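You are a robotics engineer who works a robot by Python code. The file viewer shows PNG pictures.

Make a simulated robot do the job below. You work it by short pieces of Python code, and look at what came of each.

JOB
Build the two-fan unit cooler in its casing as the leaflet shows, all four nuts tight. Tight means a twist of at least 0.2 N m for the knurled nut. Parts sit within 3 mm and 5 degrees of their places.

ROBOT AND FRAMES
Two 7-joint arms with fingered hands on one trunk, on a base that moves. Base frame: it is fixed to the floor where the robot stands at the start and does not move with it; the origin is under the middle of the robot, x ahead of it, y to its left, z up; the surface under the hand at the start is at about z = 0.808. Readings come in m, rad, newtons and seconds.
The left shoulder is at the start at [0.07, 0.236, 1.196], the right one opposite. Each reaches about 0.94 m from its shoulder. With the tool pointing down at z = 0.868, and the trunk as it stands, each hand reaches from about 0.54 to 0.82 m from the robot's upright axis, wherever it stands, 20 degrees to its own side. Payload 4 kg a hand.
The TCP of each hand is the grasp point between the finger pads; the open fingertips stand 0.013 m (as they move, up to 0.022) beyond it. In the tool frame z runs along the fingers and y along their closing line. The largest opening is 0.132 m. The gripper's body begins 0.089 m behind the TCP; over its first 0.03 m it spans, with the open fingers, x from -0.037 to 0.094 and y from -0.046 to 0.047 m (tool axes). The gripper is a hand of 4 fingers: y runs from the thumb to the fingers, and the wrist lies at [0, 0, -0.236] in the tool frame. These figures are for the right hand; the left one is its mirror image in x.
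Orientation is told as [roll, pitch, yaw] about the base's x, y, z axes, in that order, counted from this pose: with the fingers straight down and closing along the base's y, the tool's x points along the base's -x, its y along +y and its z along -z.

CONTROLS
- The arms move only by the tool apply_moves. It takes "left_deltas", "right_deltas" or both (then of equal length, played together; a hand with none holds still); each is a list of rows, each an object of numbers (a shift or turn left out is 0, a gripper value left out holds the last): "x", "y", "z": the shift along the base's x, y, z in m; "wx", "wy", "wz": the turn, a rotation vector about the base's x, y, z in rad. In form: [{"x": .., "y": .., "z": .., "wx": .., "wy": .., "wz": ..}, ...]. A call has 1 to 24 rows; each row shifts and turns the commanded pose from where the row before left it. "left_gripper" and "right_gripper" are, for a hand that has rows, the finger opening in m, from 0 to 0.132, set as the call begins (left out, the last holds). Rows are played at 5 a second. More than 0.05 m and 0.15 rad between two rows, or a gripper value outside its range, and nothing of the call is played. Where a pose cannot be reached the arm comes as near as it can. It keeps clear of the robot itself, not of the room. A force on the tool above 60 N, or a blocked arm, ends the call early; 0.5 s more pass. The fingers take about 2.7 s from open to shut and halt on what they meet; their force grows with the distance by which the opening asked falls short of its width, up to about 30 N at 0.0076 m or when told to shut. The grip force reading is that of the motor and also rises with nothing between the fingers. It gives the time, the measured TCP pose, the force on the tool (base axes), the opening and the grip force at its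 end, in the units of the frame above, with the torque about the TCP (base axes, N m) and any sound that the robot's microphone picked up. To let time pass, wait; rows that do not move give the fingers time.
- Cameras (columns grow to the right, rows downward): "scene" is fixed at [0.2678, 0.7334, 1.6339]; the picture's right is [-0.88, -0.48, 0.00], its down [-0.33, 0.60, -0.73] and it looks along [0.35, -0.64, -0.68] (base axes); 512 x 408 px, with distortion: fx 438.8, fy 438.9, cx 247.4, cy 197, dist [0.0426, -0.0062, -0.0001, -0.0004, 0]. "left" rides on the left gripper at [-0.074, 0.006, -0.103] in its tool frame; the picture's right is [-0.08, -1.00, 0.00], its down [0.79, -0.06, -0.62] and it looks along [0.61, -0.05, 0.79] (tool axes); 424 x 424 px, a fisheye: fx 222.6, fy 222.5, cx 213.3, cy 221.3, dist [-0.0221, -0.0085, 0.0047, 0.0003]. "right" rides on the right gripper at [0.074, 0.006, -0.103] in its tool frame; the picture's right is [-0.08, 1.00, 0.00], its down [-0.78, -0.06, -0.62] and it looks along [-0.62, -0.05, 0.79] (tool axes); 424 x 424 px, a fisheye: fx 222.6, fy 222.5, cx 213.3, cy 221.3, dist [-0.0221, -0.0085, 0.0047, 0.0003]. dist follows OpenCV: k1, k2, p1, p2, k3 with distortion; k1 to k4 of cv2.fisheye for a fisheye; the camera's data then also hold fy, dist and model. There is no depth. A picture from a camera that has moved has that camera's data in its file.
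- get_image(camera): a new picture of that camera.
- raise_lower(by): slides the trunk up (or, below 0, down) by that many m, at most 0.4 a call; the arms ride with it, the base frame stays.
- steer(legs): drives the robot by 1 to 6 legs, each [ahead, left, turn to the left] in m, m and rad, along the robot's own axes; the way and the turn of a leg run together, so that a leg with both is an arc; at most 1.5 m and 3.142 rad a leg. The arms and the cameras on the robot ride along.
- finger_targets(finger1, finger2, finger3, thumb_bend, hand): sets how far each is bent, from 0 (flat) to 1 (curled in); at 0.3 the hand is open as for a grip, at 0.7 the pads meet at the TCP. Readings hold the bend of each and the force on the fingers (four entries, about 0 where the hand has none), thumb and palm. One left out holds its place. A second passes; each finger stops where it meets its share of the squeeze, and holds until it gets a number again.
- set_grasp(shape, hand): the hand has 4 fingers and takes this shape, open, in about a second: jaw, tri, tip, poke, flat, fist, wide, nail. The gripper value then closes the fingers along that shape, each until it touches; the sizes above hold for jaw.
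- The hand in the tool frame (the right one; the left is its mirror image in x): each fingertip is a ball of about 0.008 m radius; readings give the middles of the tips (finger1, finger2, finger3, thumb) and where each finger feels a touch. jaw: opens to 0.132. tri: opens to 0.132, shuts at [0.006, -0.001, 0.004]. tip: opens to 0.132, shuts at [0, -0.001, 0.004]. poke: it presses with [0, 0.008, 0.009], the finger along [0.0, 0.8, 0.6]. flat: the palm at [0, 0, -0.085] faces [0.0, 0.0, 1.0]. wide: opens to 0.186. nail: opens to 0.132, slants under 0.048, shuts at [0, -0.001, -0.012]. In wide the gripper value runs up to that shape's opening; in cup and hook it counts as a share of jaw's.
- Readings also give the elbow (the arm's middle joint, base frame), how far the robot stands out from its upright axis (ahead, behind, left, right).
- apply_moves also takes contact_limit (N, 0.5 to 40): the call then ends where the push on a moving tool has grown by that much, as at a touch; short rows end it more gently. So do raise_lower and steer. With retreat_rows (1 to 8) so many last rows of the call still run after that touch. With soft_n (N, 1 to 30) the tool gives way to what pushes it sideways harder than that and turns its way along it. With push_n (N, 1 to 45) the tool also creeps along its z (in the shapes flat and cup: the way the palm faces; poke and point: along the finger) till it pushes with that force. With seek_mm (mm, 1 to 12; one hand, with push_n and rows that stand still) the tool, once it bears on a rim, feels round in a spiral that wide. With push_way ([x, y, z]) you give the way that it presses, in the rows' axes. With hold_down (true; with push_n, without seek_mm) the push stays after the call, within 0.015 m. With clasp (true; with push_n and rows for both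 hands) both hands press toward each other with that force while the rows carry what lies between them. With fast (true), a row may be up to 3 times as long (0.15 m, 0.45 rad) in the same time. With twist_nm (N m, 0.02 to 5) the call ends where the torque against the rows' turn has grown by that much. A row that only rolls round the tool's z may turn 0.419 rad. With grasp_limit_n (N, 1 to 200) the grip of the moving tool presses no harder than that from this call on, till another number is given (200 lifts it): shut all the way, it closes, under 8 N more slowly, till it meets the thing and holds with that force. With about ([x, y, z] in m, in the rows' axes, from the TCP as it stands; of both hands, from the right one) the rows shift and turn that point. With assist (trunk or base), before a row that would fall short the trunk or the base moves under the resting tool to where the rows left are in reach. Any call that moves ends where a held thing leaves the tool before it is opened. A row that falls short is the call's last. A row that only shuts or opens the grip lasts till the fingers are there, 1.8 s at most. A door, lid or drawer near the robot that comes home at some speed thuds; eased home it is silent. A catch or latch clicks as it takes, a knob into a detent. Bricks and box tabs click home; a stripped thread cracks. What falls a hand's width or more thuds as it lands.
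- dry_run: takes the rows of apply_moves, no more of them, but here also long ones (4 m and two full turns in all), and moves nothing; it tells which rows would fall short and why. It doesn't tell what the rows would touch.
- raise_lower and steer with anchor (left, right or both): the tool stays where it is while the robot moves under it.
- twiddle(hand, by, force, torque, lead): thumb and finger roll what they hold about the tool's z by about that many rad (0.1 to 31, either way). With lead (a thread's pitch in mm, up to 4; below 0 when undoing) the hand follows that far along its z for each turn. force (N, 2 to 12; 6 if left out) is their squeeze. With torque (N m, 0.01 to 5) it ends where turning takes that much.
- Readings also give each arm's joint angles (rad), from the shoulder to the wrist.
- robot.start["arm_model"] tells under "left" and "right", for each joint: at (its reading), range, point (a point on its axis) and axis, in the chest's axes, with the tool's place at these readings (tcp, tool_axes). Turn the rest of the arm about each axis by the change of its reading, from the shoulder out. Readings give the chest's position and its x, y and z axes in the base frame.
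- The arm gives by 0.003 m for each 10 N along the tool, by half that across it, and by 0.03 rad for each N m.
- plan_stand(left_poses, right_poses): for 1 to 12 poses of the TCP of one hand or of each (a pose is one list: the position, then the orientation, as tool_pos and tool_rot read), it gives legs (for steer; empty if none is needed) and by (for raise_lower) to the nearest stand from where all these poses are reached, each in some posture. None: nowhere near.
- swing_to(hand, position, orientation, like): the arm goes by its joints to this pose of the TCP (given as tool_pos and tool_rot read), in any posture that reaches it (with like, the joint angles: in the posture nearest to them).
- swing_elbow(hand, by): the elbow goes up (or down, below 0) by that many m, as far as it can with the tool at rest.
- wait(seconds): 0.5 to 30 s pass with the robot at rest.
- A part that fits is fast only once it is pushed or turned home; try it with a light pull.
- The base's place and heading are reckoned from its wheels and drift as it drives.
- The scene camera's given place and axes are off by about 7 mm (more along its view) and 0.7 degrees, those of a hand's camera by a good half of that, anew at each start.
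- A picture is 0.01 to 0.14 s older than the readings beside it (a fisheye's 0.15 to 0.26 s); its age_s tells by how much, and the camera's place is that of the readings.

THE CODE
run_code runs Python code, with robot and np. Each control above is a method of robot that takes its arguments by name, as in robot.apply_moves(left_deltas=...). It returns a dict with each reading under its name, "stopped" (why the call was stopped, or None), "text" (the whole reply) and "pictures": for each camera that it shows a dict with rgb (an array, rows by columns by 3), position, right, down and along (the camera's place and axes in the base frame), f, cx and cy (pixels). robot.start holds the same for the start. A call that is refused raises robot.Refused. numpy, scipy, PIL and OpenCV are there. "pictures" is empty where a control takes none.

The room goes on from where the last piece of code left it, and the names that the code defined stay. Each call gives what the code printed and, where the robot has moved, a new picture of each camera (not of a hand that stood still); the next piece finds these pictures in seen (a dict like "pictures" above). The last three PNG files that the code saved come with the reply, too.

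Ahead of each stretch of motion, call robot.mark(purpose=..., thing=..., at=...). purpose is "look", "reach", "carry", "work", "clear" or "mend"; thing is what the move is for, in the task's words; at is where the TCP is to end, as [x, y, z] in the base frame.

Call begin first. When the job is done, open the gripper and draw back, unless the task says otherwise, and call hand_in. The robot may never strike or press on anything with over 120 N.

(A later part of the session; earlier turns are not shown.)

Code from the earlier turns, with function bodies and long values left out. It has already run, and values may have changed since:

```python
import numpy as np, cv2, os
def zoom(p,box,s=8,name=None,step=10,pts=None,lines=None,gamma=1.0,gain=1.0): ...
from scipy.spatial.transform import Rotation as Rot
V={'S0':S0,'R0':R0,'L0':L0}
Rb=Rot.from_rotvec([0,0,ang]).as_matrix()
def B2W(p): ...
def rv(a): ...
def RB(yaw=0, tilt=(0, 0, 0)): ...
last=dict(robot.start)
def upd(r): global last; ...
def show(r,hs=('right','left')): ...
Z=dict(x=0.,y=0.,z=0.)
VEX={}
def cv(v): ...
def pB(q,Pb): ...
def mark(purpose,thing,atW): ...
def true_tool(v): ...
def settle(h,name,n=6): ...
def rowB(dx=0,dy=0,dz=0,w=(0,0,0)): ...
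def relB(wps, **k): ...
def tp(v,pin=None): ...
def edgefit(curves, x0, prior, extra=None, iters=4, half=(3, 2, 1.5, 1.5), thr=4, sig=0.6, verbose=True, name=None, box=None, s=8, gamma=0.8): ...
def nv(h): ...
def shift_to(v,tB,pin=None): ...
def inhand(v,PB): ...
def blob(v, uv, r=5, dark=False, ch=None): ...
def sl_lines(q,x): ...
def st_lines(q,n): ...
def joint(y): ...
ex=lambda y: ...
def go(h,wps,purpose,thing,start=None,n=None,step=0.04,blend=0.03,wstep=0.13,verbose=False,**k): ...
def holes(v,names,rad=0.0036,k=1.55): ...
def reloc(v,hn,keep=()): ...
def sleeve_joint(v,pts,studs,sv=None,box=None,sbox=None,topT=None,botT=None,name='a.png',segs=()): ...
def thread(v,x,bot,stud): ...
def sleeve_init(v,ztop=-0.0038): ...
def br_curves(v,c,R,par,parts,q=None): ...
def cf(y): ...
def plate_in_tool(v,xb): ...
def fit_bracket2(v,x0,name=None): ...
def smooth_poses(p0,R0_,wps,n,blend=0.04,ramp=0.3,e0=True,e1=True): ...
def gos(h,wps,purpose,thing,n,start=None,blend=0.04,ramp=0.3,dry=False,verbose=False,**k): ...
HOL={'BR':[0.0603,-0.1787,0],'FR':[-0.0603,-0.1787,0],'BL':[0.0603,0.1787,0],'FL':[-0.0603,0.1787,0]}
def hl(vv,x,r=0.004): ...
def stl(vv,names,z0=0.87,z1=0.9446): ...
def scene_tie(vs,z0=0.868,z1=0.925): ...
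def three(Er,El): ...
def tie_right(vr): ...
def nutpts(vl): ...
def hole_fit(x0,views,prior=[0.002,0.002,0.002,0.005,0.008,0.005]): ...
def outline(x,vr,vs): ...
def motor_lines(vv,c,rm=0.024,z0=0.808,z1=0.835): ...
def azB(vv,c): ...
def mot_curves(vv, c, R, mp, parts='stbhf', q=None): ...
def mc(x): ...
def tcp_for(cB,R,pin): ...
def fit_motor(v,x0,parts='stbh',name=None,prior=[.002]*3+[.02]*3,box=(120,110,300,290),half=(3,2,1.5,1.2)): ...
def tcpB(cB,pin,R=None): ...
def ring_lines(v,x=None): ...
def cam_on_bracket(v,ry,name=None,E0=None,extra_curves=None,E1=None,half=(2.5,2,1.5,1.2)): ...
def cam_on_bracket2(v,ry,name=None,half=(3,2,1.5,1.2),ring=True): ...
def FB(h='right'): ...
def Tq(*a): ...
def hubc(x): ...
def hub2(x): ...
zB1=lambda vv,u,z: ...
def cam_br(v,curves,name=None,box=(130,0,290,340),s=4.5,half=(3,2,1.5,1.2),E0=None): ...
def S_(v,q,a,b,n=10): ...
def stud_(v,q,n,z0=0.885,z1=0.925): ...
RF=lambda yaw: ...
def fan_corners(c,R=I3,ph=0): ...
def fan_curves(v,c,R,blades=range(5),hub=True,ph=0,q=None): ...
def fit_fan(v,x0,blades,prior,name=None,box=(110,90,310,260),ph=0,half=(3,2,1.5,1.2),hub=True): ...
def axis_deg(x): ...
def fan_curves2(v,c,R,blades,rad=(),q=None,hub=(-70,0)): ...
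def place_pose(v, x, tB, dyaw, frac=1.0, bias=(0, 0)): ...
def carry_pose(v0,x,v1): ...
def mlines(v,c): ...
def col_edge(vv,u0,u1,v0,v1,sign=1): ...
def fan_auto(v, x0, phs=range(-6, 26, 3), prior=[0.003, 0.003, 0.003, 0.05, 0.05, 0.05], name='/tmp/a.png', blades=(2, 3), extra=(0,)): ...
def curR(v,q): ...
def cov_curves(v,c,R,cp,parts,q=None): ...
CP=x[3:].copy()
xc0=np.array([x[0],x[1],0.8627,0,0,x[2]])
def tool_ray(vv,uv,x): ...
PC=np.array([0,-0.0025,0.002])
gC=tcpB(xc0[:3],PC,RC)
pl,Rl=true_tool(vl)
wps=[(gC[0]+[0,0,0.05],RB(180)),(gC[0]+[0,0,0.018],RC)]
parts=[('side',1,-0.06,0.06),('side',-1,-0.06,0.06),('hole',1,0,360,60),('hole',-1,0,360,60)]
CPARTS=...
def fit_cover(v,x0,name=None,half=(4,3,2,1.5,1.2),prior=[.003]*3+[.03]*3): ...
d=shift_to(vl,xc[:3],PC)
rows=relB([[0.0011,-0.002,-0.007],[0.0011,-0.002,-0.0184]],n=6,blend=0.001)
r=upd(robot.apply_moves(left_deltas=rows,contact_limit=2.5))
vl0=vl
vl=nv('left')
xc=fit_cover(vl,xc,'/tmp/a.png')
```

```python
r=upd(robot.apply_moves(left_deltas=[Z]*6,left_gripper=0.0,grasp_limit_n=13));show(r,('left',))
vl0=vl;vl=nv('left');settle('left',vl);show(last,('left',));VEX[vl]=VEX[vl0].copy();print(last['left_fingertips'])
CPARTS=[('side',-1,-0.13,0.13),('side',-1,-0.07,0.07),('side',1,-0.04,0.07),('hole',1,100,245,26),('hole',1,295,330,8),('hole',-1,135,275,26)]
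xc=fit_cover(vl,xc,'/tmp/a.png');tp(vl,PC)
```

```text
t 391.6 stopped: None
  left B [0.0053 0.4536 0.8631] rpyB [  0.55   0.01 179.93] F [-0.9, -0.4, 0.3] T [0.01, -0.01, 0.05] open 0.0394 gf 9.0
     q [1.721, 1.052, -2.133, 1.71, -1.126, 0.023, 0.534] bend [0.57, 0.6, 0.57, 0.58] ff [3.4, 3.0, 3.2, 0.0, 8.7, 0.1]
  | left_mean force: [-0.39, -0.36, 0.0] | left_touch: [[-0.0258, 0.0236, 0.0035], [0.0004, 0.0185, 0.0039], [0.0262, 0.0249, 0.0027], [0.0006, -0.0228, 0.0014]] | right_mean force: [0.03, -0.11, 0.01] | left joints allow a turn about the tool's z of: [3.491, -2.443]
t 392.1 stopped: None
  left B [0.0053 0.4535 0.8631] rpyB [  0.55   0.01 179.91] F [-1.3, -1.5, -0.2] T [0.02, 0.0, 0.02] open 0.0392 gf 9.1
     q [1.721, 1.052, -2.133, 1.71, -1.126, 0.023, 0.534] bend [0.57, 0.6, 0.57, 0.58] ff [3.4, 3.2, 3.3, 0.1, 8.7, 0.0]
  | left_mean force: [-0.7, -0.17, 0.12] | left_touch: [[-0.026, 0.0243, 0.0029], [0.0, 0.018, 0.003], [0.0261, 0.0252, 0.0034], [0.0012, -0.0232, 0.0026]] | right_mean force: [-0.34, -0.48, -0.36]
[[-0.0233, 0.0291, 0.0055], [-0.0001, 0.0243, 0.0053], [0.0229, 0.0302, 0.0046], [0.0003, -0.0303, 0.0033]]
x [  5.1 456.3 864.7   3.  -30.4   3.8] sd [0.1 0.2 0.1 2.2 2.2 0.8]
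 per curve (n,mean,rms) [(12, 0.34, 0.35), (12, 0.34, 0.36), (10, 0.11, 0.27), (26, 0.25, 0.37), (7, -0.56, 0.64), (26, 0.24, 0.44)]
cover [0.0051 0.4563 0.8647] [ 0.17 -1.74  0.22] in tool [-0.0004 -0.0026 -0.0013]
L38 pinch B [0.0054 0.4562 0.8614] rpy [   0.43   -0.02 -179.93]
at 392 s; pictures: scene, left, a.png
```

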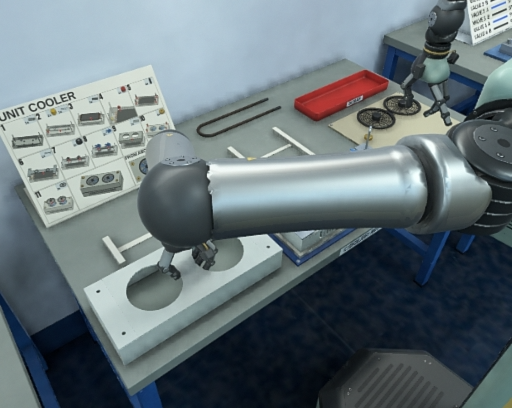

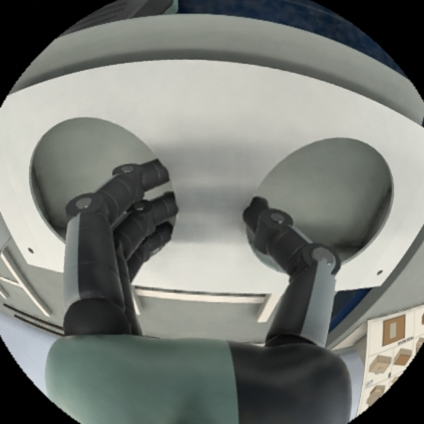

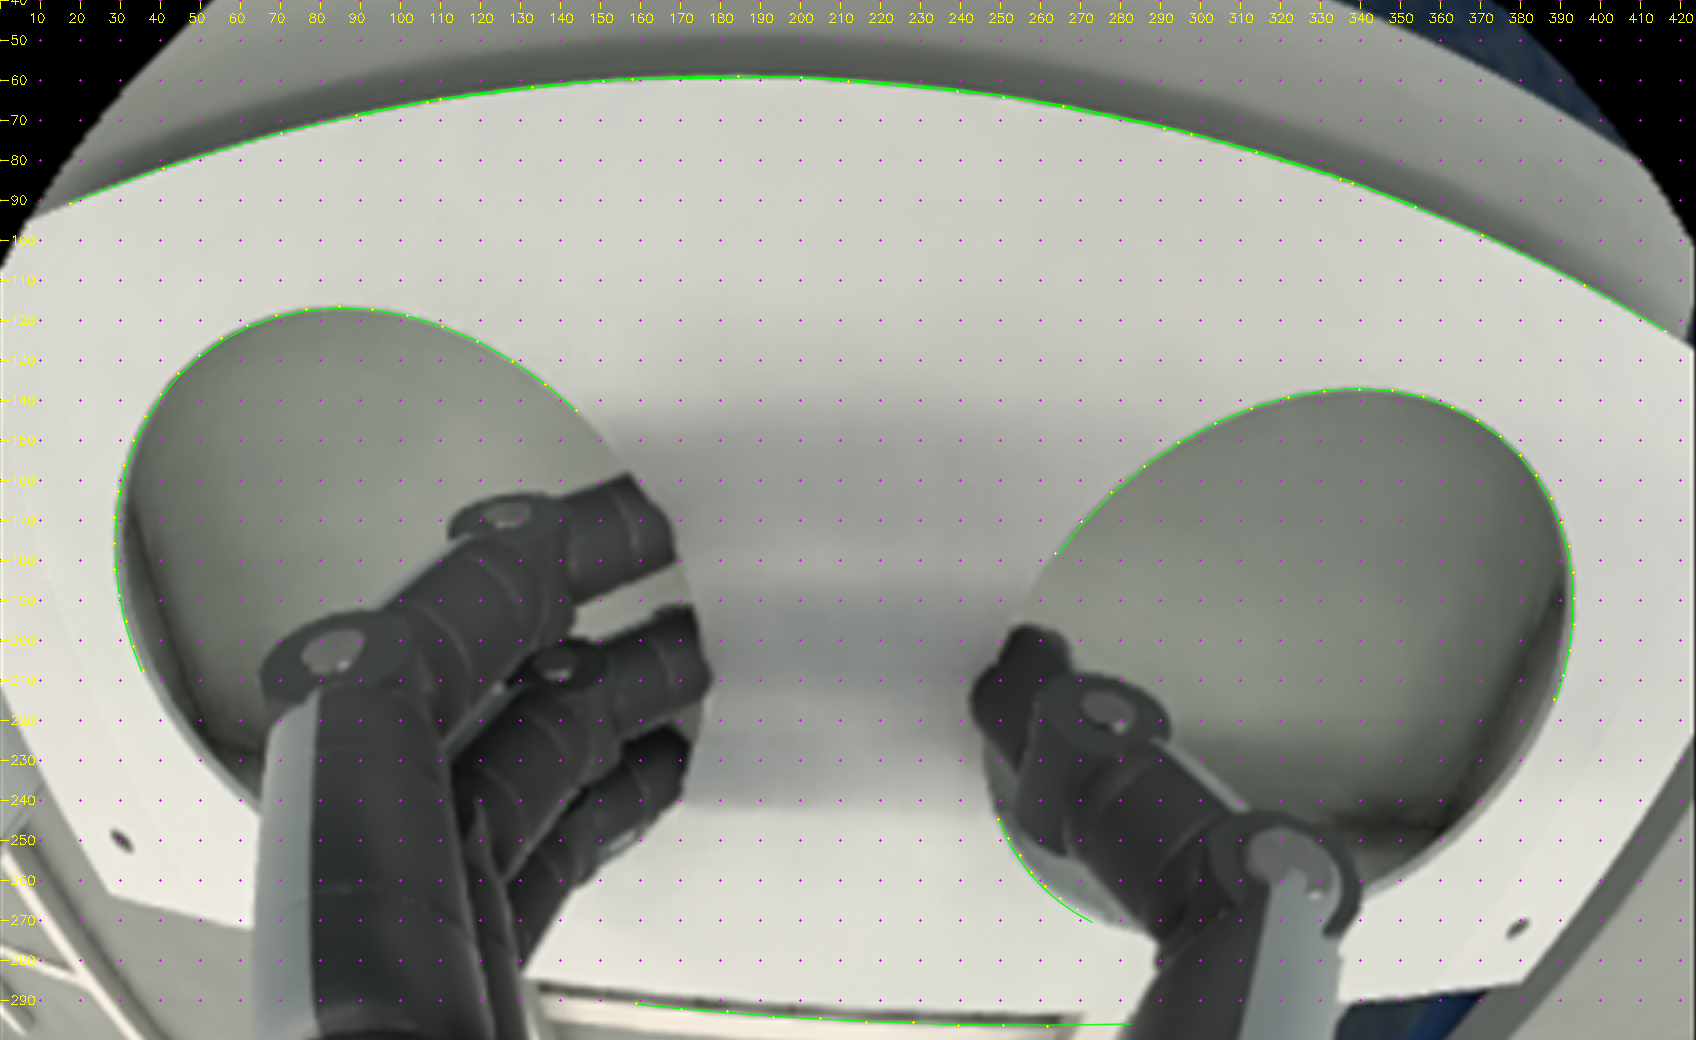

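```python
xc=fit_cover(vl,carry_pose('L37',np.array([0.0056,0.4549,0.8636,0.0037,-0.0058,0.0019]),vl),None,half=(2,1.5,1.2));xcg=xc.copy();vcg=vl
mark('carry','cover',B2W(np.array([0,-0.0025,0.923])))
r=upd(robot.apply_moves(left_deltas=[rowB(dz=0.002),rowB(dz=0.003),rowB(dz=0.002)]));show(r,('left',))
vl0=vl;vl=nv('left');settle('left',vl);show(last,('left',));VEX[vl]=VEX[vl0].copy();print(last['left_fingertips'])
xc=fit_cover(vl,carry_pose(vl0,xc,vl),'/tmp/a.png',half=(2.5,2,1.5,1.2));tp(vl,PC)
```

```text
x [  5.1 456.  863.8   5.3  -4.6   2.9] sd [0.1 0.1 0.1 2.  2.2 0.9]
 per curve (n,mean,rms) [(12, 0.49, 0.5), (12, 0.55, 0.57), (12, -0.11, 0.47), (26, 0.38, 0.43), (8, 0.04, 0.13), (26, 0.36, 0.37)]
cover [0.0051 0.456  0.8638] [ 0.3  -0.26  0.17] in tool [-0.0003 -0.0023 -0.0003]
t 393.0 stopped: None
  left B [0.0039 0.4517 0.868 ] rpyB [  0.6   -0.02 179.9 ] F [-0.7, 0.3, -7.5] T [-0.01, -0.01, 0.01] open 0.0389 gf 13.0
     q [1.733, 1.058, -2.128, 1.719, -1.14, 0.024, 0.536] bend [0.58, 0.61, 0.57, 0.58] ff [4.5, 3.9, 4.3, 0.1, 11.1, 0.0]
  | left_touch: [[-0.0257, 0.0237, 0.0039], [-0.0005, 0.0184, 0.0037], [0.026, 0.024, 0.0042], [-0.0001, -0.0228, 0.0036]] | left joints allow a turn about the tool's z of: [3.665, -2.443]
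t 393.5 stopped: None
  left B [0.0039 0.4518 0.8679] rpyB [  0.6   -0.05 179.92] F [-0.5, -0.5, -6.7] T [0.04, -0.02, 0.0] open 0.0387 gf 12.9
     q [1.731, 1.058, -2.128, 1.719, -1.14, 0.026, 0.536] bend [0.58, 0.61, 0.57, 0.58] ff [4.4, 3.9, 4.2, 0.0, 11.1, 0.0]
  | left_mean force: [0.17, -0.27, -7.53] | left_touch: [[-0.0257, 0.0242, 0.0035], [0.0003, 0.0179, 0.0038], [0.0261, 0.0248, 0.004], [-0.0001, -0.023, 0.0041]] | right_mean force: [0.05, -0.04, 0.1]
[[-0.0233, 0.0291, 0.0055], [0.0002, 0.0227, 0.0063], [0.0232, 0.0286, 0.005], [0.0005, -0.0294, 0.0043]]
x [  3.8 455.  867.5 -15.7 -15.6  -0.1] sd [0.1 0.2 0.1 2.  2.3 0.9]
 per curve (n,mean,rms) [(12, 0.42, 0.44), (12, 0.45, 0.46), (10, -0.11, 0.47), (26, 0.3, 0.36), (8, -0.15, 0.24), (26, 0.3, 0.36)]
cover [0.0038 0.455  0.8675] [-0.9  -0.89 -0.01] in tool [-0.0003 -0.003   0.0007]
L39 pinch B [0.0041 0.4545 0.8662] rpy [   0.49   -0.08 -179.92]
at 394 s; pictures: scene, left, a.png
```

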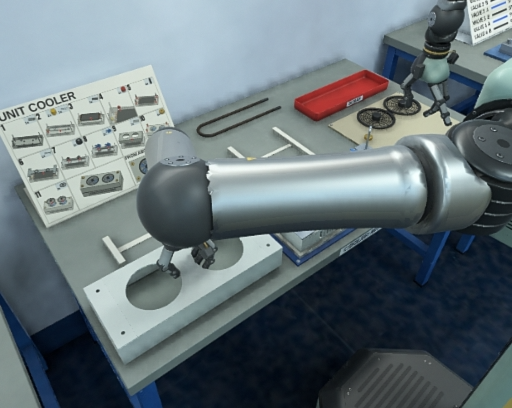

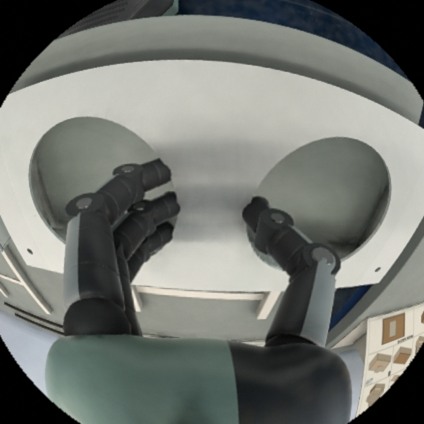

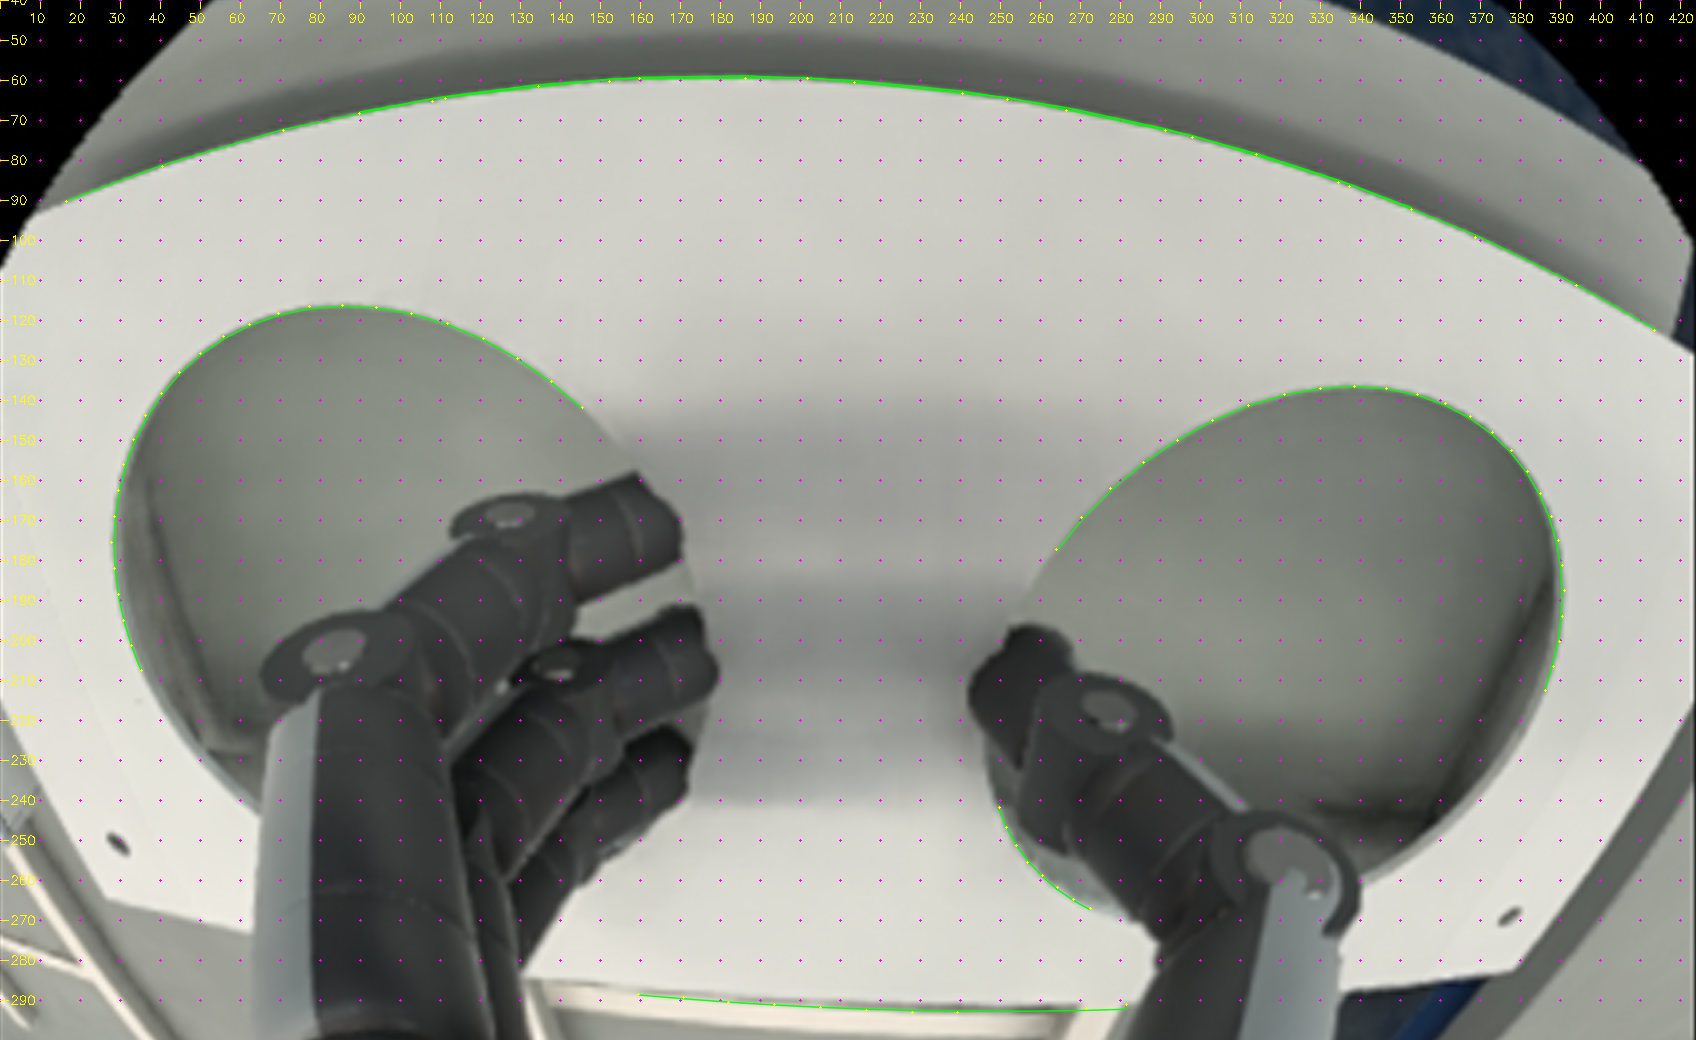

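```python
r=upd(robot.apply_moves(left_deltas=[Z,Z,rowB(dz=0.003,w=(0.009,0.004,0)),rowB(dz=0.004,w=(0.009,0.004,0)),rowB(dz=0.002)],left_gripper=0.0,grasp_limit_n=20));show(r,('left',))
for i in range(2):
    vl0=vl;vl=nv('left');settle('left',vl);show(last,('left',));VEX[vl]=VEX[vl0].copy();print(last['left_fingertips'])
    CPARTS=[('side',-1,-0.13,0.13),('side',-1,-0.07,0.07),('hole',1,100,245,26),('hole',1,295,330,8),('hole',-1,135,275,26)]
    xc=fit_cover(vl,carry_pose(vl0,xc,vl),'/tmp/a.png',half=(3,2,1.5,1.2));tp(vl,PC)
```

```text
t 394.9 stopped: None
  left B [0.0049 0.4538 0.8812] rpyB [ -0.25  -0.23 179.91] F [-0.5, 0.3, -6.1] T [0.17, -0.1, 0.02] open 0.0368 gf 19.8
     q [1.754, 1.056, -2.119, 1.735, -1.176, 0.023, 0.552] bend [0.59, 0.62, 0.59, 0.59] ff [5.3, 4.6, 5.1, 0.0, 15.1, 0.0]
  | left_touch: [[-0.0255, 0.0269, -0.0022], [0.0007, 0.0204, -0.0022], [0.0251, 0.0258, -0.0033], [-0.0001, -0.0202, 0.0025]] | left joints allow a turn about the tool's z of: [3.665, -2.443]
t 395.4 stopped: None
  left B [0.0051 0.453  0.8795] rpyB [ -0.34  -0.21 179.91] F [-0.6, -0.5, -6.9] T [0.16, -0.09, 0.05] open 0.0368 gf 20.3
     q [1.752, 1.052, -2.119, 1.733, -1.176, 0.021, 0.553] bend [0.59, 0.62, 0.59, 0.59] ff [5.7, 4.6, 5.1, 0.1, 14.9, 0.0]
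  | left_mean force: [-0.21, -0.28, -6.73] | left_touch: [[-0.0258, 0.0272, -0.0017], [0.0, 0.0214, -0.0025], [0.025, 0.026, -0.0033], [-0.0001, -0.02, 0.0016]] | right_mean force: [-0.24, 0.05, -0.06]
[[-0.0233, 0.027, 0.0057], [-0.0009, 0.0222, 0.0051], [0.023, 0.0269, 0.0047], [-0.0001, -0.0279, 0.0029]]
x [  4.8 454.3 878.2  -2.7 -45.9  -0.7] sd [ 0.1  0.3  0.3  3.7 10.8  1.2]
 per curve (n,mean,rms) [(12, 0.05, 0.14), (12, 0.07, 0.14), (15, 0.08, 0.43), (6, 0.12, 0.6), (9, -0.07, 0.74)]
cover [0.0048 0.4543 0.8782] [-0.16 -2.63 -0.04] in tool [-0.0004 -0.0012  0.0017]
L40 pinch B [0.0052 0.4557 0.8779] rpy [  -0.45   -0.25 -179.93]
t 395.9 stopped: None
  left B [0.0052 0.453  0.8795] rpyB [ -0.33  -0.2  179.93] F [-0.5, 0.5, -6.4] T [0.18, -0.08, 0.03] open 0.0368 gf 19.6
     q [1.752, 1.052, -2.119, 1.733, -1.176, 0.021, 0.553] bend [0.59, 0.62, 0.59, 0.59] ff [5.6, 4.6, 4.9, 0.0, 15.0, 0.0]
  | left_mean force: [-0.41, 0.12, -6.22] | left_touch: [[-0.025, 0.0274, -0.0022], [0.0001, 0.021, -0.0014], [0.0246, 0.0256, -0.0027], [0.0001, -0.02, 0.0018]] | right_mean force: [0.09, -0.26, -0.33]
[[-0.0233, 0.027, 0.0057], [-0.0009, 0.0222, 0.0051], [0.023, 0.0269, 0.0047], [-0.0001, -0.0279, 0.0029]]
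x [  5.  453.9 878.2  -1.2 -38.3   0. ] sd [ 0.1  0.3  0.4  3.7 11.2  1.2]
 per curve (n,mean,rms) [(12, 0.05, 0.12), (12, 0.07, 0.14), (16, 0.03, 0.66), (8, 0.22, 0.67), (10, 0.03, 0.83)]
cover [0.005  0.4539 0.8782] [-0.07 -2.2   0.  ] in tool [-0.0004 -0.0007  0.0017]
L41 pinch B [0.0054 0.4557 0.8779] rpy [  -0.45   -0.24 -179.91]
at 396 s; pictures: scene, left, a.png
```

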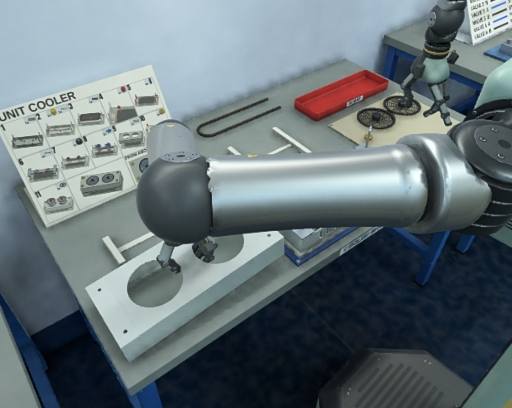

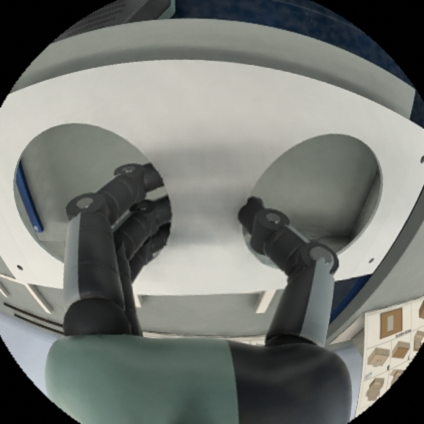

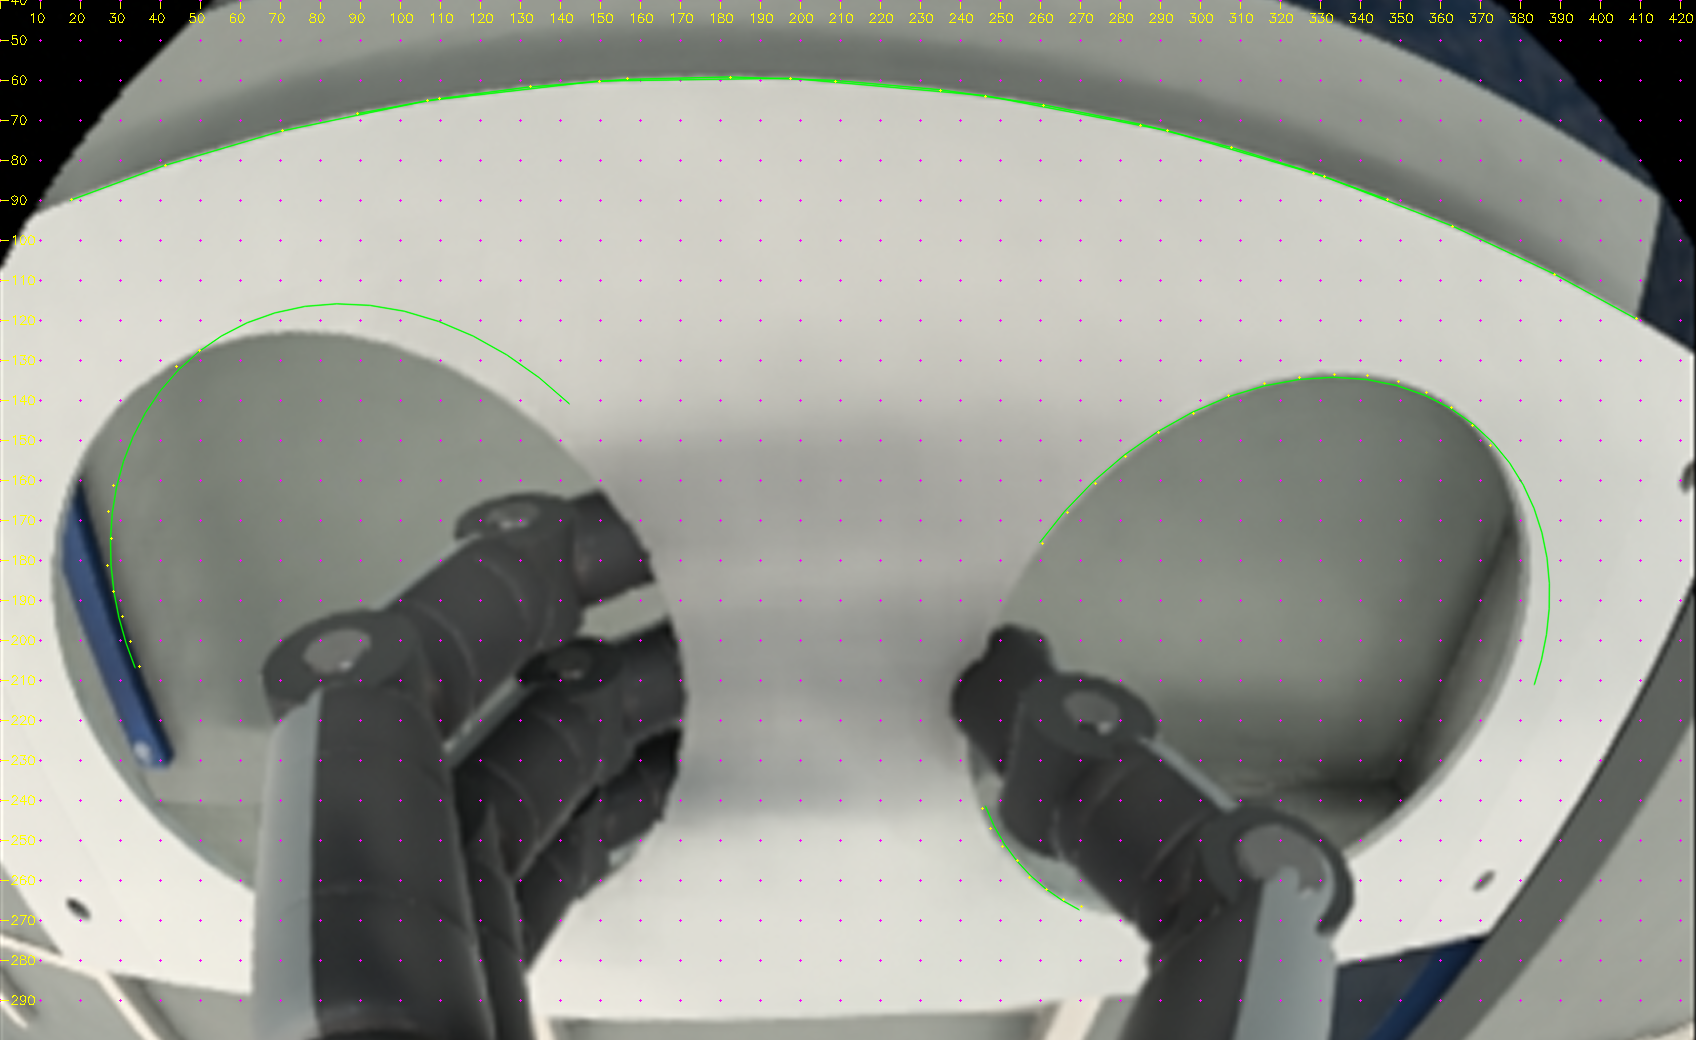

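```python
mark('mend','cover',B2W(np.array([0.005,0.4535,0.863])))
r=upd(robot.apply_moves(left_deltas=[rowB(dz=-0.002),rowB(dz=-0.004),rowB(dz=-0.004),rowB(dz=-0.004),rowB(dz=-0.0025)],left_gripper=0.0,grasp_limit_n=8));show(r,('left',))
r=upd(robot.apply_moves(left_deltas=[Z,Z,Z,rowB(w=(-0.03,-0.002,0)),rowB(w=(-0.03,-0.002,0))],left_gripper=0.060));show(r,('left',))
vl0=vl;vl=nv('left');settle('left',vl);show(last,('left',));VEX[vl]=VEX[vl0].copy();print(last['left_fingertips'])
CPARTS=[('side',-1,-0.13,0.13),('side',-1,-0.07,0.07),('hole',1,100,245,26),('hole',1,295,330,8),('hole',-1,135,275,26)]
xc=fit_cover(vl,xcg,'/tmp/a.png',half=(6,4,3,2,1.5,1.2));tp(vl,PC)
```

```text
t 397.3 stopped: None
  left B [0.0051 0.453  0.8632] rpyB [ -0.02  -0.23 179.91] F [0.4, 0.3, -7.3] T [0.16, -0.08, 0.01] open 0.0369 gf 7.8
     q [1.758, 1.037, -2.173, 1.721, -1.121, 0.03, 0.553] bend [0.59, 0.62, 0.58, 0.59] ff [3.4, 2.7, 2.9, 0.1, 4.5, 0.1]
  | left_touch: [[-0.0253, 0.0267, -0.0012], [0.0003, 0.0199, -0.002], [0.0252, 0.0261, -0.0022], [-0.0003, -0.0216, -0.0003]] | left joints allow a turn about the tool's z of: [3.665, -2.443]
t 399.8 stopped: None
  left B [0.0044 0.4536 0.8633] rpyB [   3.29   -0.01 -179.94] F [0.3, 1.4, 0.3] T [-0.03, -0.03, 0.02] open 0.0607 gf 0.0
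     q [1.749, 1.066, -2.164, 1.7, -1.096, 0.079, 0.51] bend [0.52, 0.52, 0.52, 0.52] ff [0.0, 0.0, 0.1, 0.0, 0.0, 0.0]
  | left joints allow a turn about the tool's z of: [3.491, -2.443]
t 400.3 stopped: None
  left B [0.0049 0.4534 0.8636] rpyB [   3.29    0.07 -179.99] F [-0.2, 0.1, -0.4] T [-0.01, 0.04, 0.0] open 0.0607 gf 0.1
     q [1.749, 1.066, -2.164, 1.7, -1.096, 0.079, 0.51] bend [0.52, 0.52, 0.52, 0.52] ff [0.0, 0.0, 0.0, 0.0, 0.0, 0.1]
  | left_mean force: [0.13, -0.03, 0.4] | right_mean force: [0.51, 0.58, -0.04]
[[-0.0228, 0.0394, 0.0047], [0.0, 0.0393, 0.0048], [0.0233, 0.0388, 0.0048], [-0.0001, -0.0406, 0.0029]]
x [  5.6 454.9 865.3   2.1 -18.3  -1.1] sd [0.1 0.2 0.2 2.1 5.3 0.9]
 per curve (n,mean,rms) [(12, 0.41, 0.43), (12, 0.48, 0.5), (26, 0.33, 0.39), (8, -0.22, 0.29), (26, 0.29, 0.37)]
cover [0.0056 0.4549 0.8653] [ 0.12 -1.05 -0.06] in tool [ 0.0005 -0.0012 -0.0014]
L42 pinch B [0.0051 0.456  0.8618] rpy [   3.17    0.04 -179.82]
at 400 s; pictures: scene, left, a.png
```

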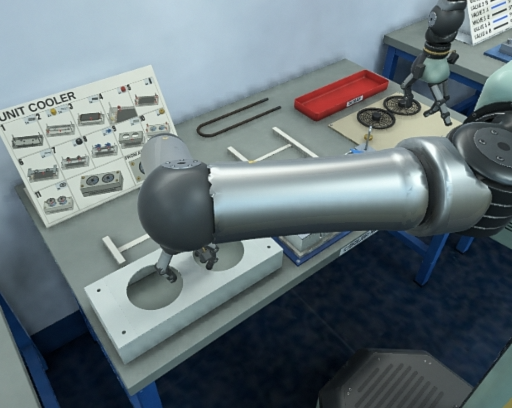

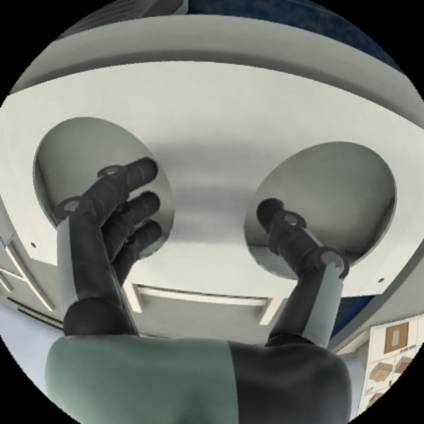

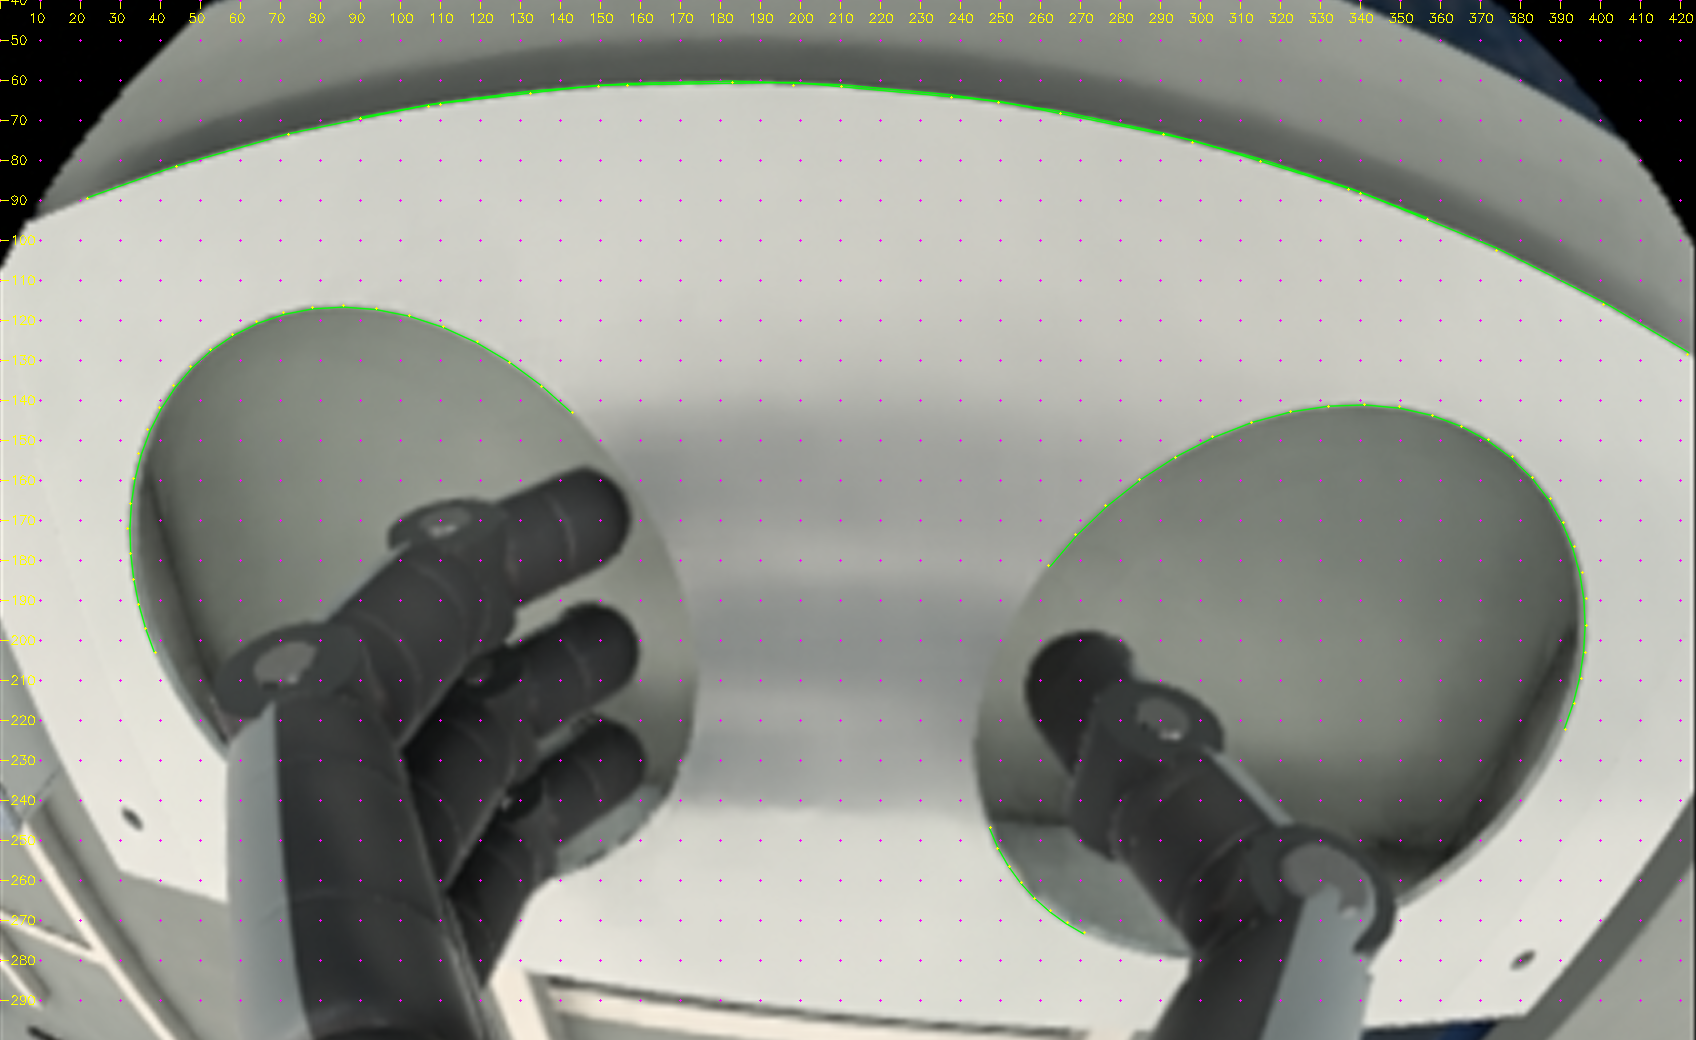

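```python
CP[3]=0.0583;CP[0]=0.0851
def fit_cover2(v,x0,name=None,half=(3,2,1.5,1.2),prior=[.003]*3+[.03]*3,far=True,verbose=True):
    parts=[('side',-1,-0.13,0.13),('side',-1,-0.07,0.07),('hole',1,100,245,26),('hole',1,295,330,8),('hole',-1,135,275,26)]
    x=edgefit(lambda x:cov_curves(v,x[:3],rv(x[3:]),CP,parts),x0,prior,half=half,iters=len(half),verbose=False)
    H=np.array([HOL['BR'],HOL['BL']]);hp=lambda x:pB(cv(v),x[:3]+H@rv(x[3:]).T)
    uv=np.array([blob(v,u,4.5,True) for u in hp(x)])
    if far: parts=parts+[('side',1,-0.04,0.07)]
    x=edgefit(lambda x:cov_curves(v,x[:3],rv(x[3:]),CP,parts),x,prior,extra=lambda x:(hp(x)-uv)/0.3,half=(1.5,1.2,1.2),iters=3,name=name,box={v:(0,40,424,310)},s=4,gamma=0.9,verbose=verbose)
    p,R=true_tool(v);rel=np.degrees(Rot.from_matrix((RB(180)).T@R@(R.T@Rb@rv(x[3:])@Rb.T@R).T).as_rotvec())
    print(v,'cover',x[:3].round(4),np.degrees(x[3:]).round(2),'in tool',inhand(v,x[:3]).round(4),'rel',rel.round(2),'holes',(hp(x)-uv).round(1).tolist());return x
for k,x0 in[('L37',np.array([0.0056,0.4549,0.8636,0.0037,-0.0058,0.0019])),('L38',xcg),(vl,xc)]:
    xc=fit_cover2(k,x0,'/tmp/a.png' if k==vl else None)
```

```text
x [  5.6 455.  863.7   0.8  -3.2   1.8] sd [0.1 0.1 0.1 1.6 2.1 0.7]
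 per curve (n,mean,rms) [(12, 0.12, 0.15), (12, 0.16, 0.18), (26, 0.12, 0.17), (7, -0.31, 0.48), (26, 0.12, 0.17), (12, 0.16, 0.36)]
L37 cover [0.0056 0.455  0.8637] [ 0.04 -0.19  0.1 ] in tool [-0.0001 -0.0032  0.0008] rel [-0.62 -0.2   0.14] holes [[-0.2, 0.6], [0.3, 0.2]]
x [  5.2 456.1 863.8   3.9  -1.5   3.2] sd [0.1 0.1 0.1 1.6 2.  0.7]
 per curve (n,mean,rms) [(12, 0.15, 0.17), (12, 0.18, 0.21), (26, 0.16, 0.2), (8, -0.05, 0.15), (26, 0.14, 0.18), (12, 0.11, 0.33)]
L38 cover [0.0052 0.4561 0.8638] [ 0.22 -0.08  0.18] in tool [-0.0003 -0.0024 -0.0004] rel [-0.66 -0.11  0.11] holes [[-0.2, 0.5], [0.3, 0.4]]
x [  5.7 454.9 864.9   3.   -2.5  -1.3] sd [0.1 0.1 0.1 1.6 2.  0.7]
 per curve (n,mean,rms) [(12, 0.12, 0.16), (12, 0.19, 0.25), (26, 0.13, 0.19), (8, -0.06, 0.29), (26, 0.14, 0.18), (11, 0.1, 0.2)]
L42 cover [0.0057 0.4549 0.8649] [ 0.17 -0.14 -0.07] in tool [ 0.0006 -0.0012 -0.001 ] rel [-3.35 -0.1  -0.25] holes [[-0.3, 0.5], [0.2, 0.4]]
at 400 s; pictures: a.png
```

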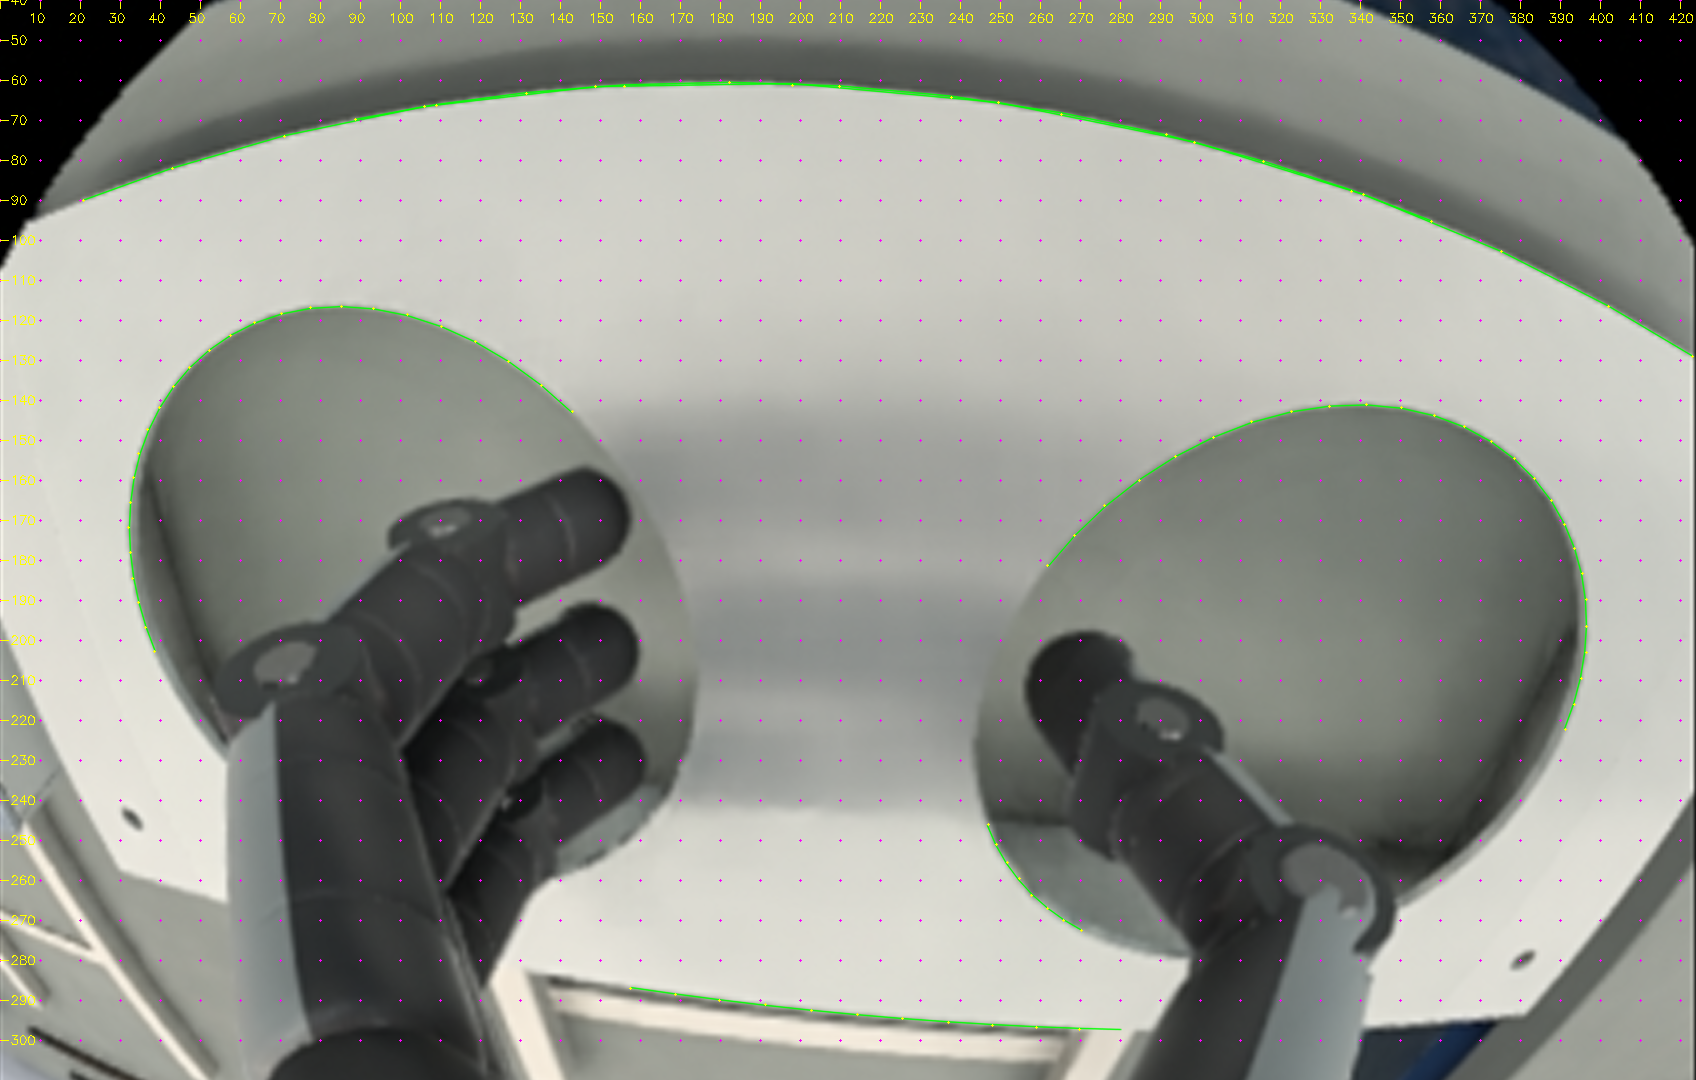

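```python
r=upd(robot.apply_moves(left_deltas=[rowB(dx=0.0005,dy=-0.0005,dz=0.0016)]+[Z]*6,left_gripper=0.0,grasp_limit_n=13));show(r,('left',))
vl0=vl;vl=nv('left');settle('left',vl);show(last,('left',));VEX[vl]=VEX[vl0].copy();print(last['left_fingertips'])
xc=fit_cover2(vl,xc,'/tmp/a.png')
```

```text
t 402.6 stopped: None
  left B [0.0045 0.4531 0.8639] rpyB [  3.45  -0.   179.84] F [-0.4, -0.4, -1.8] T [-0.03, 0.01, -0.03] open 0.0399 gf 13.3
     q [1.749, 1.066, -2.161, 1.7, -1.098, 0.08, 0.51] bend [0.57, 0.6, 0.57, 0.58] ff [4.3, 4.1, 4.3, 0.0, 12.9, 0.1]
  | left_mean force: [-0.05, -0.36, 0.09] | left_touch: [[-0.0268, 0.0249, 0.0035], [-0.0006, 0.0193, 0.0041], [0.0256, 0.0251, 0.0034], [-0.0003, -0.023, 0.001]] | right_mean force: [0.25, 0.29, -0.09] | left joints allow a turn about the tool's z of: [3.491, -2.443]
t 403.1 stopped: None
  left B [0.0045 0.4531 0.8639] rpyB [  3.46   0.02 179.82] F [-1.2, 0.3, -1.4] T [-0.09, 0.01, 0.01] open 0.0399 gf 12.7
     q [1.749, 1.066, -2.161, 1.7, -1.098, 0.08, 0.51] bend [0.57, 0.6, 0.57, 0.58] ff [4.4, 4.0, 4.5, 0.1, 13.1, 0.0]
  | left_mean force: [-0.12, 0.31, -1.6] | left_touch: [[-0.0259, 0.0254, 0.0037], [-0.0006, 0.0188, 0.0038], [0.0259, 0.0253, 0.0029], [-0.0002, -0.0221, 0.001]] | right_mean force: [0.17, 0.05, -0.17]
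[[-0.023, 0.0299, 0.0051], [0.0001, 0.0238, 0.0052], [0.0236, 0.0305, 0.0054], [0.0005, -0.0298, 0.0029]]
x [  4.7 455.1 864.7   1.5  -2.9  -5. ] sd [0.1 0.1 0.1 1.5 1.9 0.7]
 per curve (n,mean,rms) [(12, 0.16, 0.18), (12, 0.18, 0.21), (26, 0.18, 0.23), (8, -0.15, 0.29), (26, 0.13, 0.19), (12, 0.11, 0.17)]
L43 cover [0.0047 0.4551 0.8647] [ 0.09 -0.16 -0.28] in tool [-0.     -0.0018 -0.0005] rel [-3.43 -0.17 -0.27] holes [[-0.1, 0.6], [0.4, 0.3]]
at 403 s; pictures: scene, left, a.png
```

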